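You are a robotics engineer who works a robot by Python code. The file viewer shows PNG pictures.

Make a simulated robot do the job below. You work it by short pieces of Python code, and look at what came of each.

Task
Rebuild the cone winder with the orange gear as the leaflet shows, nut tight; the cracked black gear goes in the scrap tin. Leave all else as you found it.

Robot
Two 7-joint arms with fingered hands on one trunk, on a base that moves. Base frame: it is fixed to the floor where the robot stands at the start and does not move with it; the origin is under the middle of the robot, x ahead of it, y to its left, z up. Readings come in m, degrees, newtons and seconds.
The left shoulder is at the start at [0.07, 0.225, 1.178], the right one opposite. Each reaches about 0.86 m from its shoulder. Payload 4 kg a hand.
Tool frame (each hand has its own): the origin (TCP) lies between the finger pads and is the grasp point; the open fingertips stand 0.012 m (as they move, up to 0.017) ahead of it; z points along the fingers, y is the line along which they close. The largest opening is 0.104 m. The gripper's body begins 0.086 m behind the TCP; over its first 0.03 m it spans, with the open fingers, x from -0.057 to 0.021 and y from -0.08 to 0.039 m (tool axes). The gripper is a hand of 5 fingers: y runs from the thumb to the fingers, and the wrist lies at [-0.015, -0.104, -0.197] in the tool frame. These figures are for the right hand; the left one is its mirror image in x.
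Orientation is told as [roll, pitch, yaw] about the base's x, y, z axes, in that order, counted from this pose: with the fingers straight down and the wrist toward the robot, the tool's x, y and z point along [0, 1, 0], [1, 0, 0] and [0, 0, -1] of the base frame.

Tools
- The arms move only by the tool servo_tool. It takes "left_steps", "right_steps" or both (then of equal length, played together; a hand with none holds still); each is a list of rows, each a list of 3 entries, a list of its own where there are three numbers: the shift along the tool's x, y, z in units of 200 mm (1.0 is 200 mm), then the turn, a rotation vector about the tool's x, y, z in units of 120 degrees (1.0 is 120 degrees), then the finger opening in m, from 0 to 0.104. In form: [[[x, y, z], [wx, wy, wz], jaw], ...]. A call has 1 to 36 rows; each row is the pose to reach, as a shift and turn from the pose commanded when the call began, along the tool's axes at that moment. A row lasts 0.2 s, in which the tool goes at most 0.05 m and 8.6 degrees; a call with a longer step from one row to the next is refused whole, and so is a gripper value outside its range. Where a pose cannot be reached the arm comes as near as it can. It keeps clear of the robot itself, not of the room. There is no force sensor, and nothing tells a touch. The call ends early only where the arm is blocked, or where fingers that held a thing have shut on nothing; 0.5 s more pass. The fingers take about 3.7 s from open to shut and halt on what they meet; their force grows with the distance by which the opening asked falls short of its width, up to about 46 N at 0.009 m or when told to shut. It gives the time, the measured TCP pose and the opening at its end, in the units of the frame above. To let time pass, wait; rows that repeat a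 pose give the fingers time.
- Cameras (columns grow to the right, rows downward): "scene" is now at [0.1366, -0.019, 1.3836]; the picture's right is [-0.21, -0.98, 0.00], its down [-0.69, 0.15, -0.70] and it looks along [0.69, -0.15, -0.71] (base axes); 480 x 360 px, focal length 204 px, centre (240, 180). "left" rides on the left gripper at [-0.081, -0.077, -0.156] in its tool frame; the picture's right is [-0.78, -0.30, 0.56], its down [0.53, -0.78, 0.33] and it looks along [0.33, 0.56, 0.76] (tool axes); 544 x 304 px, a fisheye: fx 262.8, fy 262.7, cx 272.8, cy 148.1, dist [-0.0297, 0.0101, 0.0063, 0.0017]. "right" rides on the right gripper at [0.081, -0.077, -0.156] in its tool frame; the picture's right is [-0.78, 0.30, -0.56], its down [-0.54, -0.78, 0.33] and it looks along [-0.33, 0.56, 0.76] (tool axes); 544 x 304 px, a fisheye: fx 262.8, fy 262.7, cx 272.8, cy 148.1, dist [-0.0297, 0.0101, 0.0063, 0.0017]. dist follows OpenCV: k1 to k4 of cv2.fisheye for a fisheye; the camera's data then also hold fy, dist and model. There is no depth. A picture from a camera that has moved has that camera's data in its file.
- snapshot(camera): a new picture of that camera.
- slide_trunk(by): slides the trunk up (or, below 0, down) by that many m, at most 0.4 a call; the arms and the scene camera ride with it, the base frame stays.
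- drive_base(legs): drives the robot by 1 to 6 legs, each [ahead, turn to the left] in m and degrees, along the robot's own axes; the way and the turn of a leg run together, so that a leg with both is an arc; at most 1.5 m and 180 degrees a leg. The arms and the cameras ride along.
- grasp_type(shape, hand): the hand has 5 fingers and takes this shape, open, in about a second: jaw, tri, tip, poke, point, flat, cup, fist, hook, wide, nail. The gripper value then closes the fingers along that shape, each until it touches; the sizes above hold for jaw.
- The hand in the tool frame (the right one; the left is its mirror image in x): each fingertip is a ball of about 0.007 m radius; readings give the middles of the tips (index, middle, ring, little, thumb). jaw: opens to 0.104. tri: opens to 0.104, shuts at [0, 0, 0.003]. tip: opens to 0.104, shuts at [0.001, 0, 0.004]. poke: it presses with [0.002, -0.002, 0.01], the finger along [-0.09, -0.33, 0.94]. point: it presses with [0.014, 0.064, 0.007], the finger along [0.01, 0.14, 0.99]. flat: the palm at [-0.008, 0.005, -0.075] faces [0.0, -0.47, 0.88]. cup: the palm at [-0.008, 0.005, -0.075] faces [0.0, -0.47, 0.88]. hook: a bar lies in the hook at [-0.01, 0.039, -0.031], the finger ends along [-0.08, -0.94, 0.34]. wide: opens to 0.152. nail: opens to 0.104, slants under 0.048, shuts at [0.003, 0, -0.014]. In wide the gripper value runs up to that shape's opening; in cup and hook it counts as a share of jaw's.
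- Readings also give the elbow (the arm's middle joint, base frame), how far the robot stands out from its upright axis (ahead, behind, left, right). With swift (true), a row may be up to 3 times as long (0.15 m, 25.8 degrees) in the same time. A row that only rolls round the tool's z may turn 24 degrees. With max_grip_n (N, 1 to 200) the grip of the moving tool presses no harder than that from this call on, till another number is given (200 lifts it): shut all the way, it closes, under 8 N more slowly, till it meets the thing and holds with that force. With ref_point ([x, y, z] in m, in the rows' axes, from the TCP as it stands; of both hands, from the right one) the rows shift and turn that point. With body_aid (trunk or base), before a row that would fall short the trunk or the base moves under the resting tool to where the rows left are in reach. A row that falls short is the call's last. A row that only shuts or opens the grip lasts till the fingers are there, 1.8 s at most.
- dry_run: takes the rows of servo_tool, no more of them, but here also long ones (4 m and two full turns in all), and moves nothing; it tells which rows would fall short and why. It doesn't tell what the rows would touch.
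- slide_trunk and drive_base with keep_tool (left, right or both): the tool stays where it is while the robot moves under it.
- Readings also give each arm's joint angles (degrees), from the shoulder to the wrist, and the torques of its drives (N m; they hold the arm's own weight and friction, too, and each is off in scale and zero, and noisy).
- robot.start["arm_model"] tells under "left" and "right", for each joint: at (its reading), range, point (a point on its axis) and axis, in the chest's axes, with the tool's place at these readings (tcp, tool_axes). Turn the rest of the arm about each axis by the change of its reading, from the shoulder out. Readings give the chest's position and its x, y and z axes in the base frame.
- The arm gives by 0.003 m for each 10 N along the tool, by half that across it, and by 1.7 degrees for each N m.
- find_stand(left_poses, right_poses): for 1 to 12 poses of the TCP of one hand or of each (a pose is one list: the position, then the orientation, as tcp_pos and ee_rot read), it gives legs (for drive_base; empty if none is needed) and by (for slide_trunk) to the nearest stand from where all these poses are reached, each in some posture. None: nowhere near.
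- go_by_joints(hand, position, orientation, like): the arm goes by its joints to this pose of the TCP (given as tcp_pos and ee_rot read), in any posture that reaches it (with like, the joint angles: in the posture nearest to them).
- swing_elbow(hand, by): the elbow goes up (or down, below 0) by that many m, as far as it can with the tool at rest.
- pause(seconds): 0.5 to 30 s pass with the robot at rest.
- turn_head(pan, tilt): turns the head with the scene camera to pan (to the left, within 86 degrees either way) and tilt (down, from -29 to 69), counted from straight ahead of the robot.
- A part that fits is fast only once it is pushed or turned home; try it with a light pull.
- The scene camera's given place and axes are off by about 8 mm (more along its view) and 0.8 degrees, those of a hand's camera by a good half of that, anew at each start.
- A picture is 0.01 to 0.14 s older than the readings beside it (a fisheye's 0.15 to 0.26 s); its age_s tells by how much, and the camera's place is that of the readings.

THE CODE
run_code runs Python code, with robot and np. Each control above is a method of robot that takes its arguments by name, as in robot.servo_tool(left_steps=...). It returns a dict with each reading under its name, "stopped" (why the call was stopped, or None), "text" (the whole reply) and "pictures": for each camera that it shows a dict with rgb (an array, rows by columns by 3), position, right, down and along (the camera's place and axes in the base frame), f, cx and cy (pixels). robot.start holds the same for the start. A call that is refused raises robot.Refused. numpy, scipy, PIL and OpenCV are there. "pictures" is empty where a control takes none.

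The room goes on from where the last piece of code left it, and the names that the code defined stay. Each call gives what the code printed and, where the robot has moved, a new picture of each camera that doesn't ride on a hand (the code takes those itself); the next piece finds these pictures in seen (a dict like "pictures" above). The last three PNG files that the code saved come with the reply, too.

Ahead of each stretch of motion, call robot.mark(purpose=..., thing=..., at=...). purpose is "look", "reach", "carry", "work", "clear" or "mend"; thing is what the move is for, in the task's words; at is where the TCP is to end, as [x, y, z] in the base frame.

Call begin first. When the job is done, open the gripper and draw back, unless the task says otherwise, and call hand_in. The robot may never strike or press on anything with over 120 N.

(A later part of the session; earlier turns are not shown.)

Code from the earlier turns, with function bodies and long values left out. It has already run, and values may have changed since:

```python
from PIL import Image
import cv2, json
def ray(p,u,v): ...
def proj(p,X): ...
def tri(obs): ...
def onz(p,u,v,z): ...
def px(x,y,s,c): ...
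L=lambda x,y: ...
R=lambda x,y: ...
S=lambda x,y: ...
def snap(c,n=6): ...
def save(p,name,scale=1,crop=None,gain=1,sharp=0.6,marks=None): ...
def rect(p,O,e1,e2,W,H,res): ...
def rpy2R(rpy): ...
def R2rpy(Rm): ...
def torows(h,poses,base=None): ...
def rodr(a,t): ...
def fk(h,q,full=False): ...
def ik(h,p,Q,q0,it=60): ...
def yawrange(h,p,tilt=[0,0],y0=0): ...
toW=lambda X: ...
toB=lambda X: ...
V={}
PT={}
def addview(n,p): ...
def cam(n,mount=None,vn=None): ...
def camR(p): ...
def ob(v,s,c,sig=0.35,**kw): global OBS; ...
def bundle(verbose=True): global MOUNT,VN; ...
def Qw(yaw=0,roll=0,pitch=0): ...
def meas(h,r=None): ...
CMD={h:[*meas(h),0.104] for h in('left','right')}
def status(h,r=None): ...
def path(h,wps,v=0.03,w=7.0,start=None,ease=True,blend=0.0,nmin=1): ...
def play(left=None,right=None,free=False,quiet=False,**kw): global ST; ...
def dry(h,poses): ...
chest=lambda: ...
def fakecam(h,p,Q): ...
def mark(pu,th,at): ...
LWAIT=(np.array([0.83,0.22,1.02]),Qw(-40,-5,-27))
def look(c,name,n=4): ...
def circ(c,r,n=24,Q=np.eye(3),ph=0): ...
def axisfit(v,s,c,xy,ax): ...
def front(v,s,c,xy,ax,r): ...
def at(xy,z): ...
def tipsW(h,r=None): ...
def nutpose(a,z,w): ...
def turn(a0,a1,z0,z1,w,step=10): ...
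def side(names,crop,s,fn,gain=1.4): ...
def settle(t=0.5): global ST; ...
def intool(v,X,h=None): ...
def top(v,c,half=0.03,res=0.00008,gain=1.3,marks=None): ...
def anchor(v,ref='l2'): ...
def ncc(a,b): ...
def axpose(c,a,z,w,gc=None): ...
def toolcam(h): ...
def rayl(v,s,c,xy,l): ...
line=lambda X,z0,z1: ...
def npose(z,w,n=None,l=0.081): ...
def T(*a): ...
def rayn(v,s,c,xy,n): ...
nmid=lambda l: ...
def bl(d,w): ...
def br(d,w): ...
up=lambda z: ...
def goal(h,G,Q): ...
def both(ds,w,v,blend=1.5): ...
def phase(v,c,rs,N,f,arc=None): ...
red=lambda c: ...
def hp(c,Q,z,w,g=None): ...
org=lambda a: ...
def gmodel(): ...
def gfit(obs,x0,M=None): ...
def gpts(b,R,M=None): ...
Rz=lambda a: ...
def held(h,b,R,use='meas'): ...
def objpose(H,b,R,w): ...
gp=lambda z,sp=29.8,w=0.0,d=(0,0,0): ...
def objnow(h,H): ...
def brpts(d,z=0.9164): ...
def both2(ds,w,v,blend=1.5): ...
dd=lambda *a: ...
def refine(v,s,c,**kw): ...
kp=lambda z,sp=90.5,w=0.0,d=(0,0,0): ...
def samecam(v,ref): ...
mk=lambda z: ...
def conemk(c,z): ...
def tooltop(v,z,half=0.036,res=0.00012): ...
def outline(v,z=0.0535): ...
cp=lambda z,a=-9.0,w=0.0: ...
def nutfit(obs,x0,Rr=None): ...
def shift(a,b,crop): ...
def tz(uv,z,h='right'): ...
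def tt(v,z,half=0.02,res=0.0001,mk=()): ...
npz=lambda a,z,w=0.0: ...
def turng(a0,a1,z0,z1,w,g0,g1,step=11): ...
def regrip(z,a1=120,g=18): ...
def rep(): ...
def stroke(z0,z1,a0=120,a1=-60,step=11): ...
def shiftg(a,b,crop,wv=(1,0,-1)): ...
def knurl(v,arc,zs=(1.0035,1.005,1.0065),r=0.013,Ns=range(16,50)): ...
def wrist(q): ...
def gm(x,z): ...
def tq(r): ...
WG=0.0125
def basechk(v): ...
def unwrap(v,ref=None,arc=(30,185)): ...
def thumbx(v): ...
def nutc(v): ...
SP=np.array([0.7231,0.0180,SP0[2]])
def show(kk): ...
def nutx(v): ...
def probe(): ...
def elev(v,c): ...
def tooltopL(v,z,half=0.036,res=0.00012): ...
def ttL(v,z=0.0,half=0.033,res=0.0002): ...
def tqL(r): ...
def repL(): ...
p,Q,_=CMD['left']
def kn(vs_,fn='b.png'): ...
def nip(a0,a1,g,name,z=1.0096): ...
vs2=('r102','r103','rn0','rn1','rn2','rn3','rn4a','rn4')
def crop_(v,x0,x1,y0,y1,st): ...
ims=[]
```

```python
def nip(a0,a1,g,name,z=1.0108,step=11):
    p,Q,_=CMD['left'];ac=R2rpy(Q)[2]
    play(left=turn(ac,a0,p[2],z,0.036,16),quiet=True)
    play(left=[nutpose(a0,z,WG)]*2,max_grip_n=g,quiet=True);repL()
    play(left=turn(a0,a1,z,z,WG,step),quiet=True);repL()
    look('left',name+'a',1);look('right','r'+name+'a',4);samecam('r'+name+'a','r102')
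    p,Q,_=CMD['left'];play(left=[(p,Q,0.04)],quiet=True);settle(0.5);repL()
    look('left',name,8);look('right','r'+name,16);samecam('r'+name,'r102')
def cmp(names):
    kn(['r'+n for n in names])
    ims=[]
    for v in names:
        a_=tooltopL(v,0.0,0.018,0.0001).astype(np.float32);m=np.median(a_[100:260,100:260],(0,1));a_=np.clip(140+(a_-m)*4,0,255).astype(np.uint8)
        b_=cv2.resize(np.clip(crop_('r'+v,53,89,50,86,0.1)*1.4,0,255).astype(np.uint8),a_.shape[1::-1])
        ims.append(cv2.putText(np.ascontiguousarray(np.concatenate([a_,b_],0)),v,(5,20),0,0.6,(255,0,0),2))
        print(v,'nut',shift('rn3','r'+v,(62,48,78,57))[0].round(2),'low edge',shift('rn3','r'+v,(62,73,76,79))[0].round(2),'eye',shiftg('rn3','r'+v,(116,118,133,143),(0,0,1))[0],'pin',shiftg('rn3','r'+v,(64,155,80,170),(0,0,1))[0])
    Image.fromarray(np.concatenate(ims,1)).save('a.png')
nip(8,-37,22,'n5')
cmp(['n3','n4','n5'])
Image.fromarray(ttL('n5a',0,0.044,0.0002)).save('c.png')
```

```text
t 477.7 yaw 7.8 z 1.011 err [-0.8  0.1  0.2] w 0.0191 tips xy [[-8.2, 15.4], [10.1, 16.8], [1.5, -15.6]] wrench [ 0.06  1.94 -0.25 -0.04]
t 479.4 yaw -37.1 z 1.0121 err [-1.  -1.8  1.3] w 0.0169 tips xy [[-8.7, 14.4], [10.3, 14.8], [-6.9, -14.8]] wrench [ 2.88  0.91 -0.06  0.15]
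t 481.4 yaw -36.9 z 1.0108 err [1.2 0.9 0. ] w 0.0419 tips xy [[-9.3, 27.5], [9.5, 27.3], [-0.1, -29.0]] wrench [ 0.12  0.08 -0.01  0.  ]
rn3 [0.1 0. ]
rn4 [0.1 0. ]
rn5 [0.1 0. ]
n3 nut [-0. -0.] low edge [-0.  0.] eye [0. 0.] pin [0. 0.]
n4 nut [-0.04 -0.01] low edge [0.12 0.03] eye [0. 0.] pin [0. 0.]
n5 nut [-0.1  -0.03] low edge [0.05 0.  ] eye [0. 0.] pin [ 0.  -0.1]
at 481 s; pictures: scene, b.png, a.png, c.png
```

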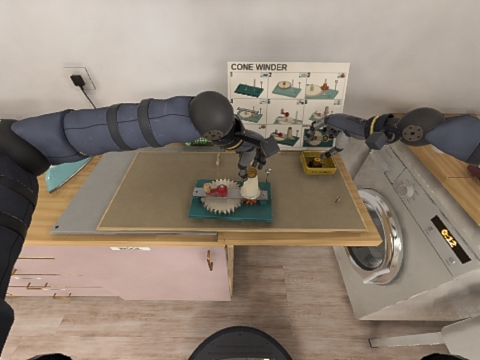

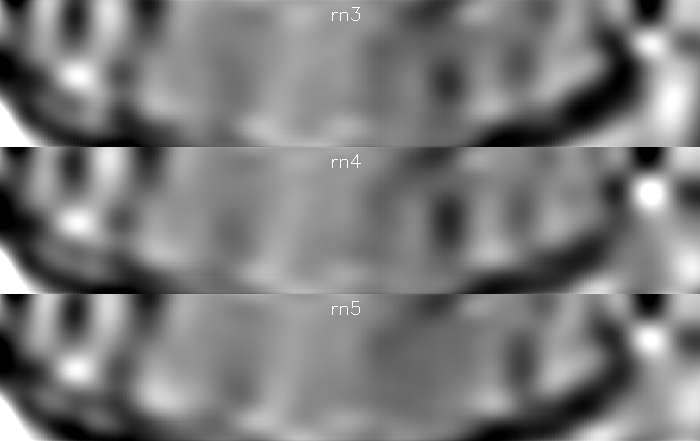

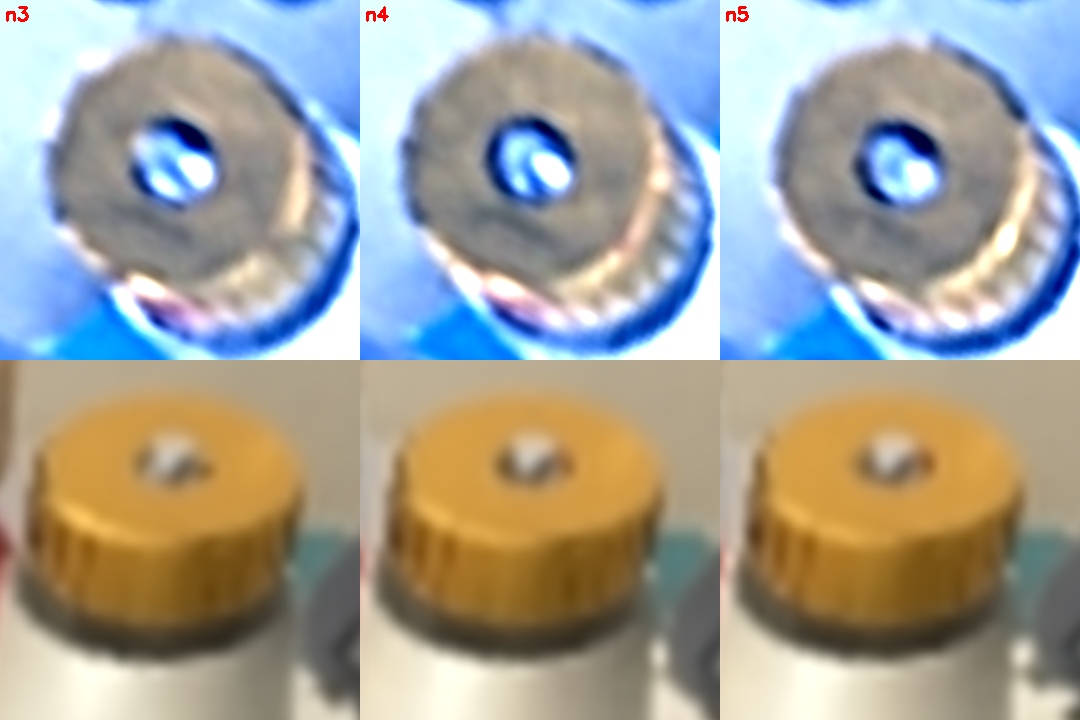

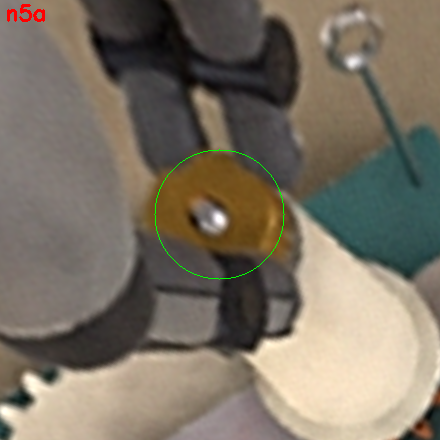

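```python
mark('clear','nut',LWAIT[0])
p,Q,_=CMD['left']
play(left=path('left',[(p+up(0.04),Q,0.05),((0.77,0.10,1.06),Qw(-38,-2,-12),0.06),(LWAIT[0],LWAIT[1],0.07)],v=[0.015,0.028,0.028],blend=1.0))
settle(1.0);look('left','lF',10);look('right','rF',10);look('scene','sF',6);samecam('rF','r102')
side(['l2','lF'],(360,0,544,304),3,'a.png',1.4)
save(V['rF'],'b.png',2,gain=1.2)
print([k for k in V if V[k]['cam']=='scene'])
s0=[k for k in V if V[k]['cam']=='scene']
for k in s0: print(k,cam(k)['position'])
save(V['sF'],'c.png',3,(0,40,480,270),gain=1.2)
```

```text
left t 484.4 pos [0.8305 0.2211 1.0219] rpy [ -5.2 -27.  -40. ] err mm [0.5 1.1 1.9] rot [-0.1  0.1 -0.1] w 0.067 stopped None 
   q [72.4, 61.8, -72.6, 104.1, 89.3, -29.8, -2.4] tau [13.67, 1.72, 8.31, 2.8, -0.04, 1.32, 0.15]
['s0', 's1', 's35', 's39', 's52', 's90', 's91', 's98', 'sF']
s0 [0.1292 0.0333 1.3863]
s1 [0.3601 0.0458 1.3824]
s35 [0.3601 0.0457 1.383 ]
s39 [0.3602 0.0459 1.3829]
s52 [0.3602 0.0459 1.3794]
s90 [0.3603 0.046  1.3812]
s91 [0.3605 0.0459 1.3812]
s98 [0.3618 0.0497 1.3817]
sF [0.3602 0.0459 1.382 ]
at 485 s; pictures: scene, a.png, b.png, c.png
```

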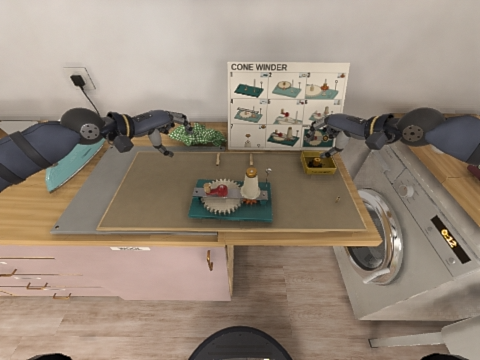

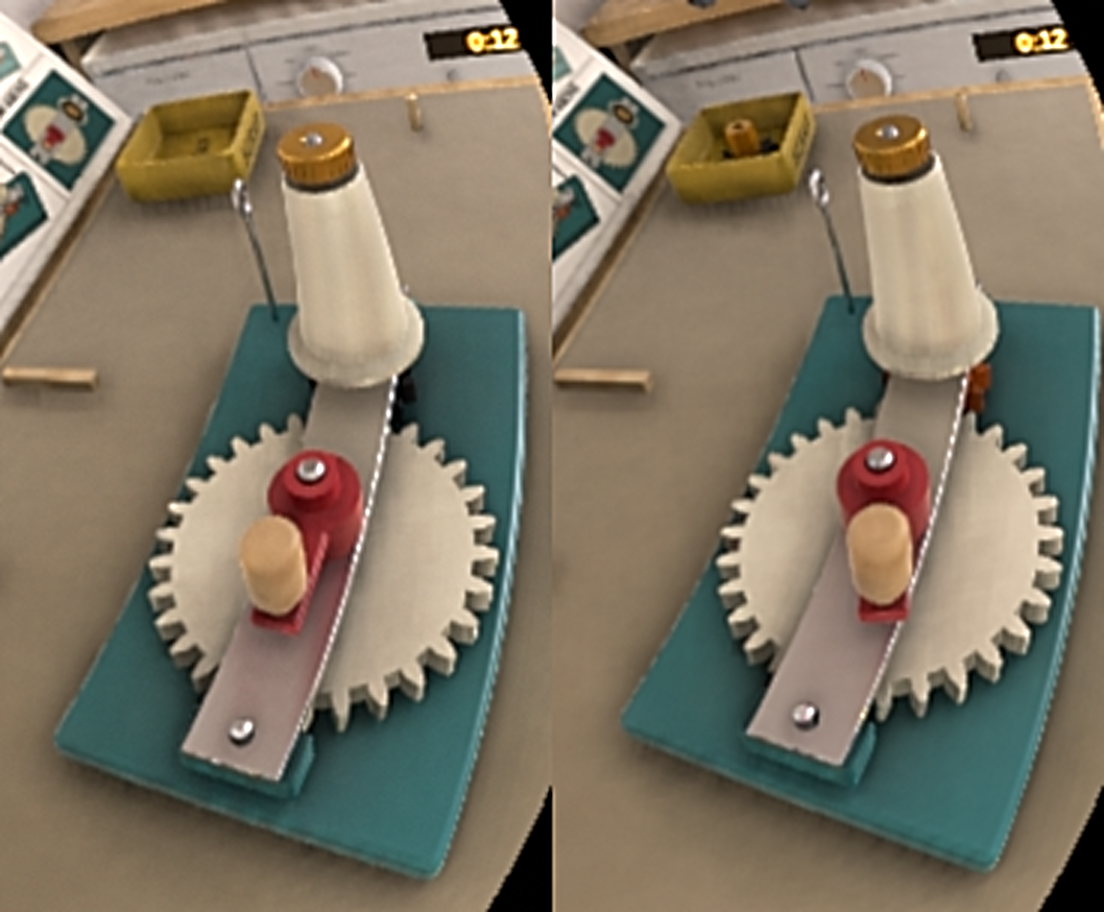

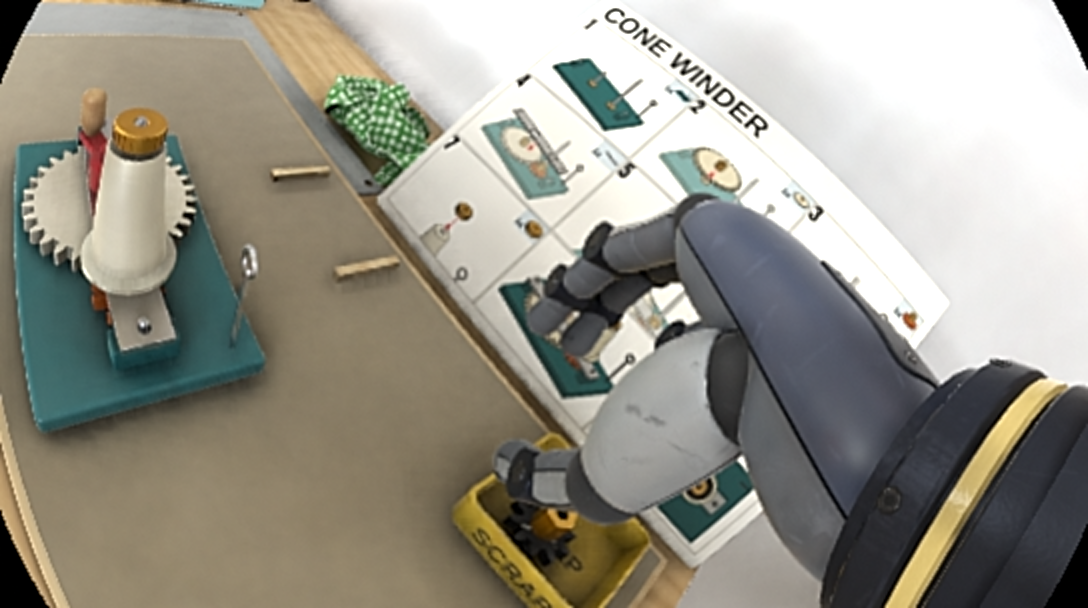

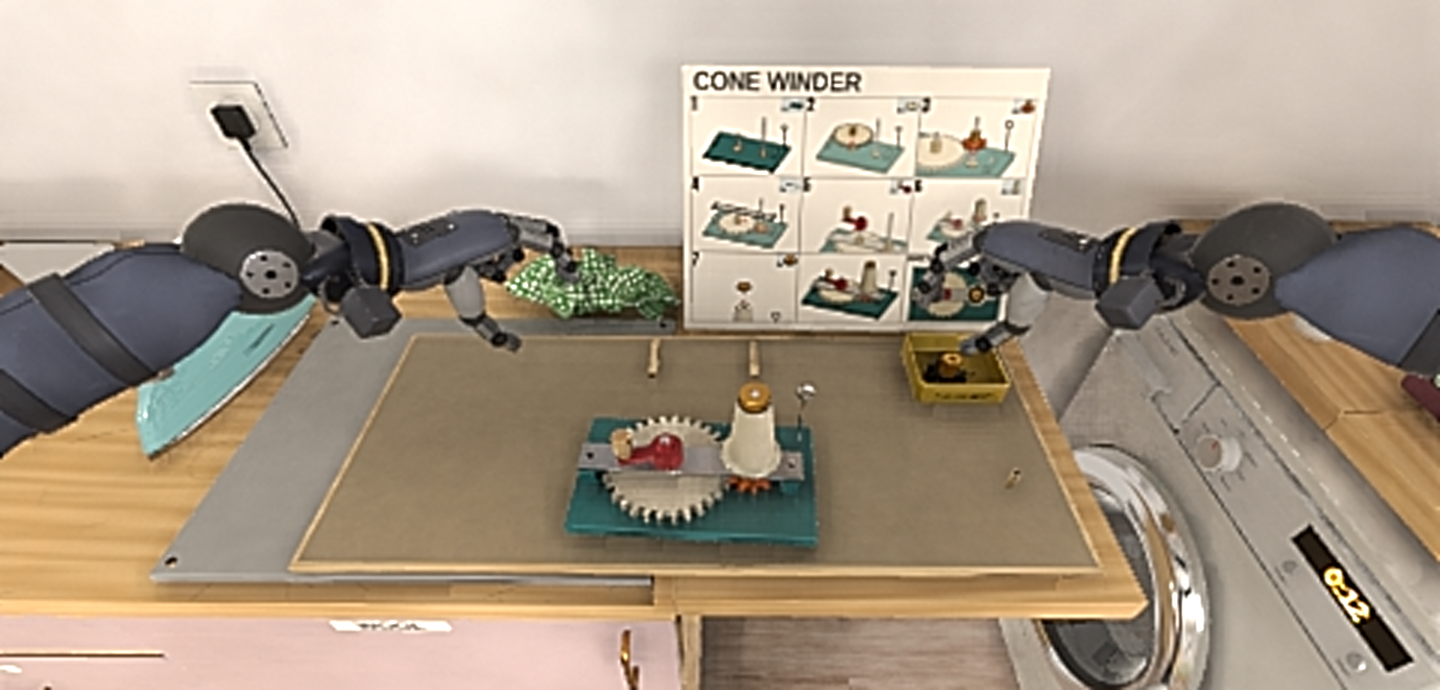

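```python
save(np.concatenate([V['s1']['rgb'][50:260],V['sF']['rgb'][50:260]],0),'a.png',2.6,gain=1.15)
k=onz(cam('lF'),*px(877-552,530,3,(360,0)),0.9609);x=onz(cam('lF'),*px(880-552,458,3,(360,0)),0.945);print('crank azimuth',np.degrees(np.arctan2(*(k-x)[1::-1])),x-PT['ax'])
status('left');status('right')
```

```text
crank azimuth 103.66040785868536 [-0.0063 -0.0051 -0.0001]
left t 485.4 pos [0.8306 0.2212 1.0214] rpy [ -4.7 -27.3 -40.1] err mm [0.6 1.2 1.4] rot [ 0.  -0.4  0. ] w 0.067 stopped None 
   q [72.2, 61.9, -72.6, 104.3, 88.8, -29.4, -2.4] tau [13.76, 2.08, 8.39, 2.77, 0.07, 1.43, 0.1]
right t 485.4 pos [ 0.8132 -0.1683  1.0191] rpy [  7.7 -22.3  33.2] err mm [-1.8  1.7 -0.9] rot [-0.1 -0.4  0.1] w 0.0436 stopped None 
   q [104.3, 66.3, -111.0, 107.2, 94.9, -21.2, 6.3] tau [11.7, -2.11, 7.84, -2.13, 0.06, 1.02, -0.04]
at 485 s; pictures: a.png
```

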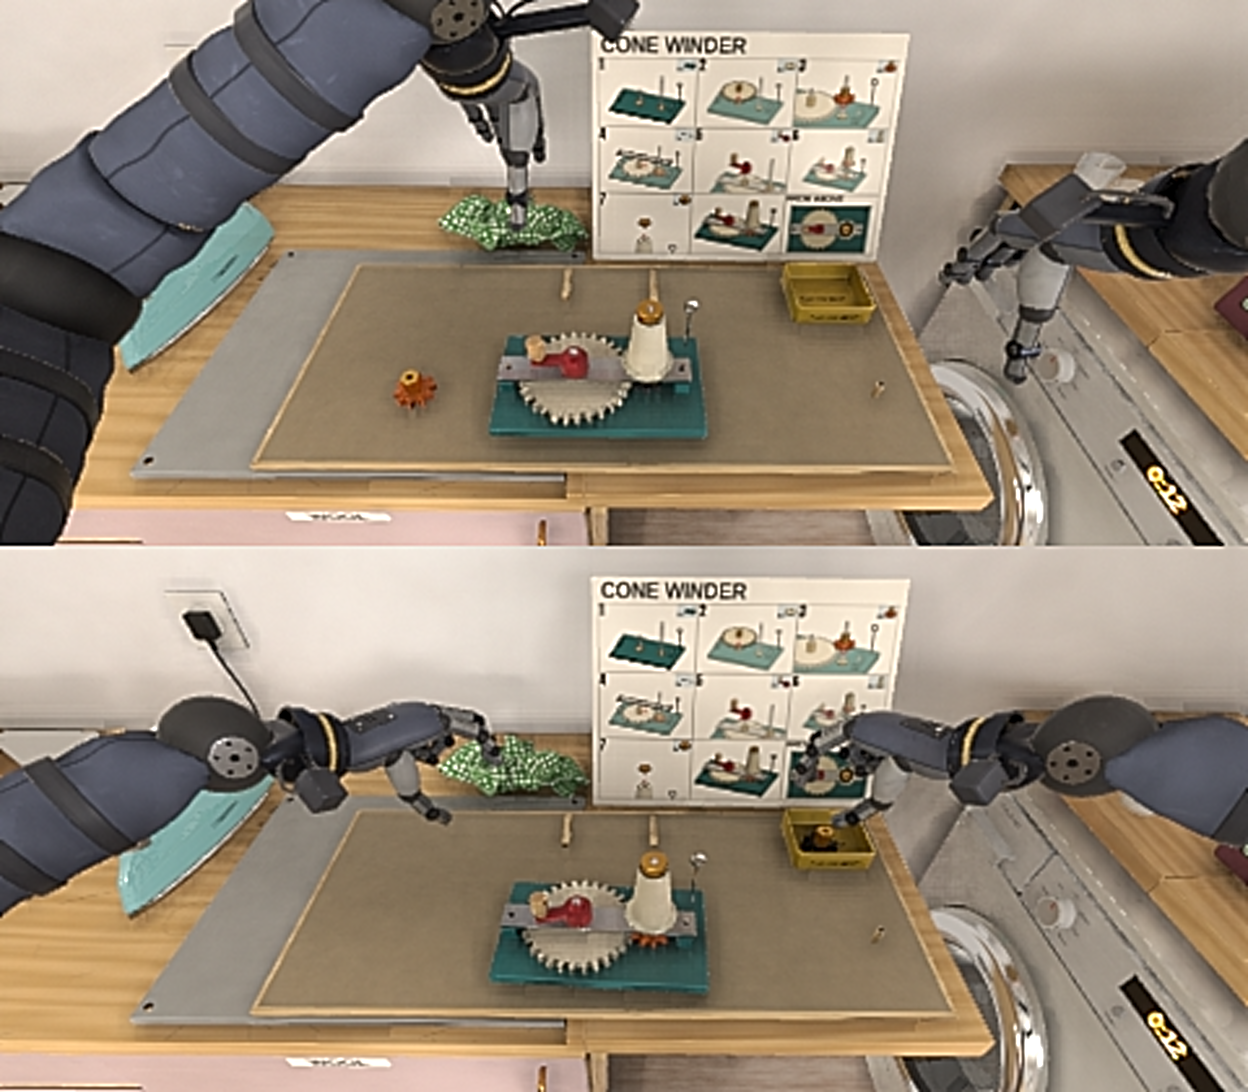

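Request:
hand_in()

```text
Handed in.
```

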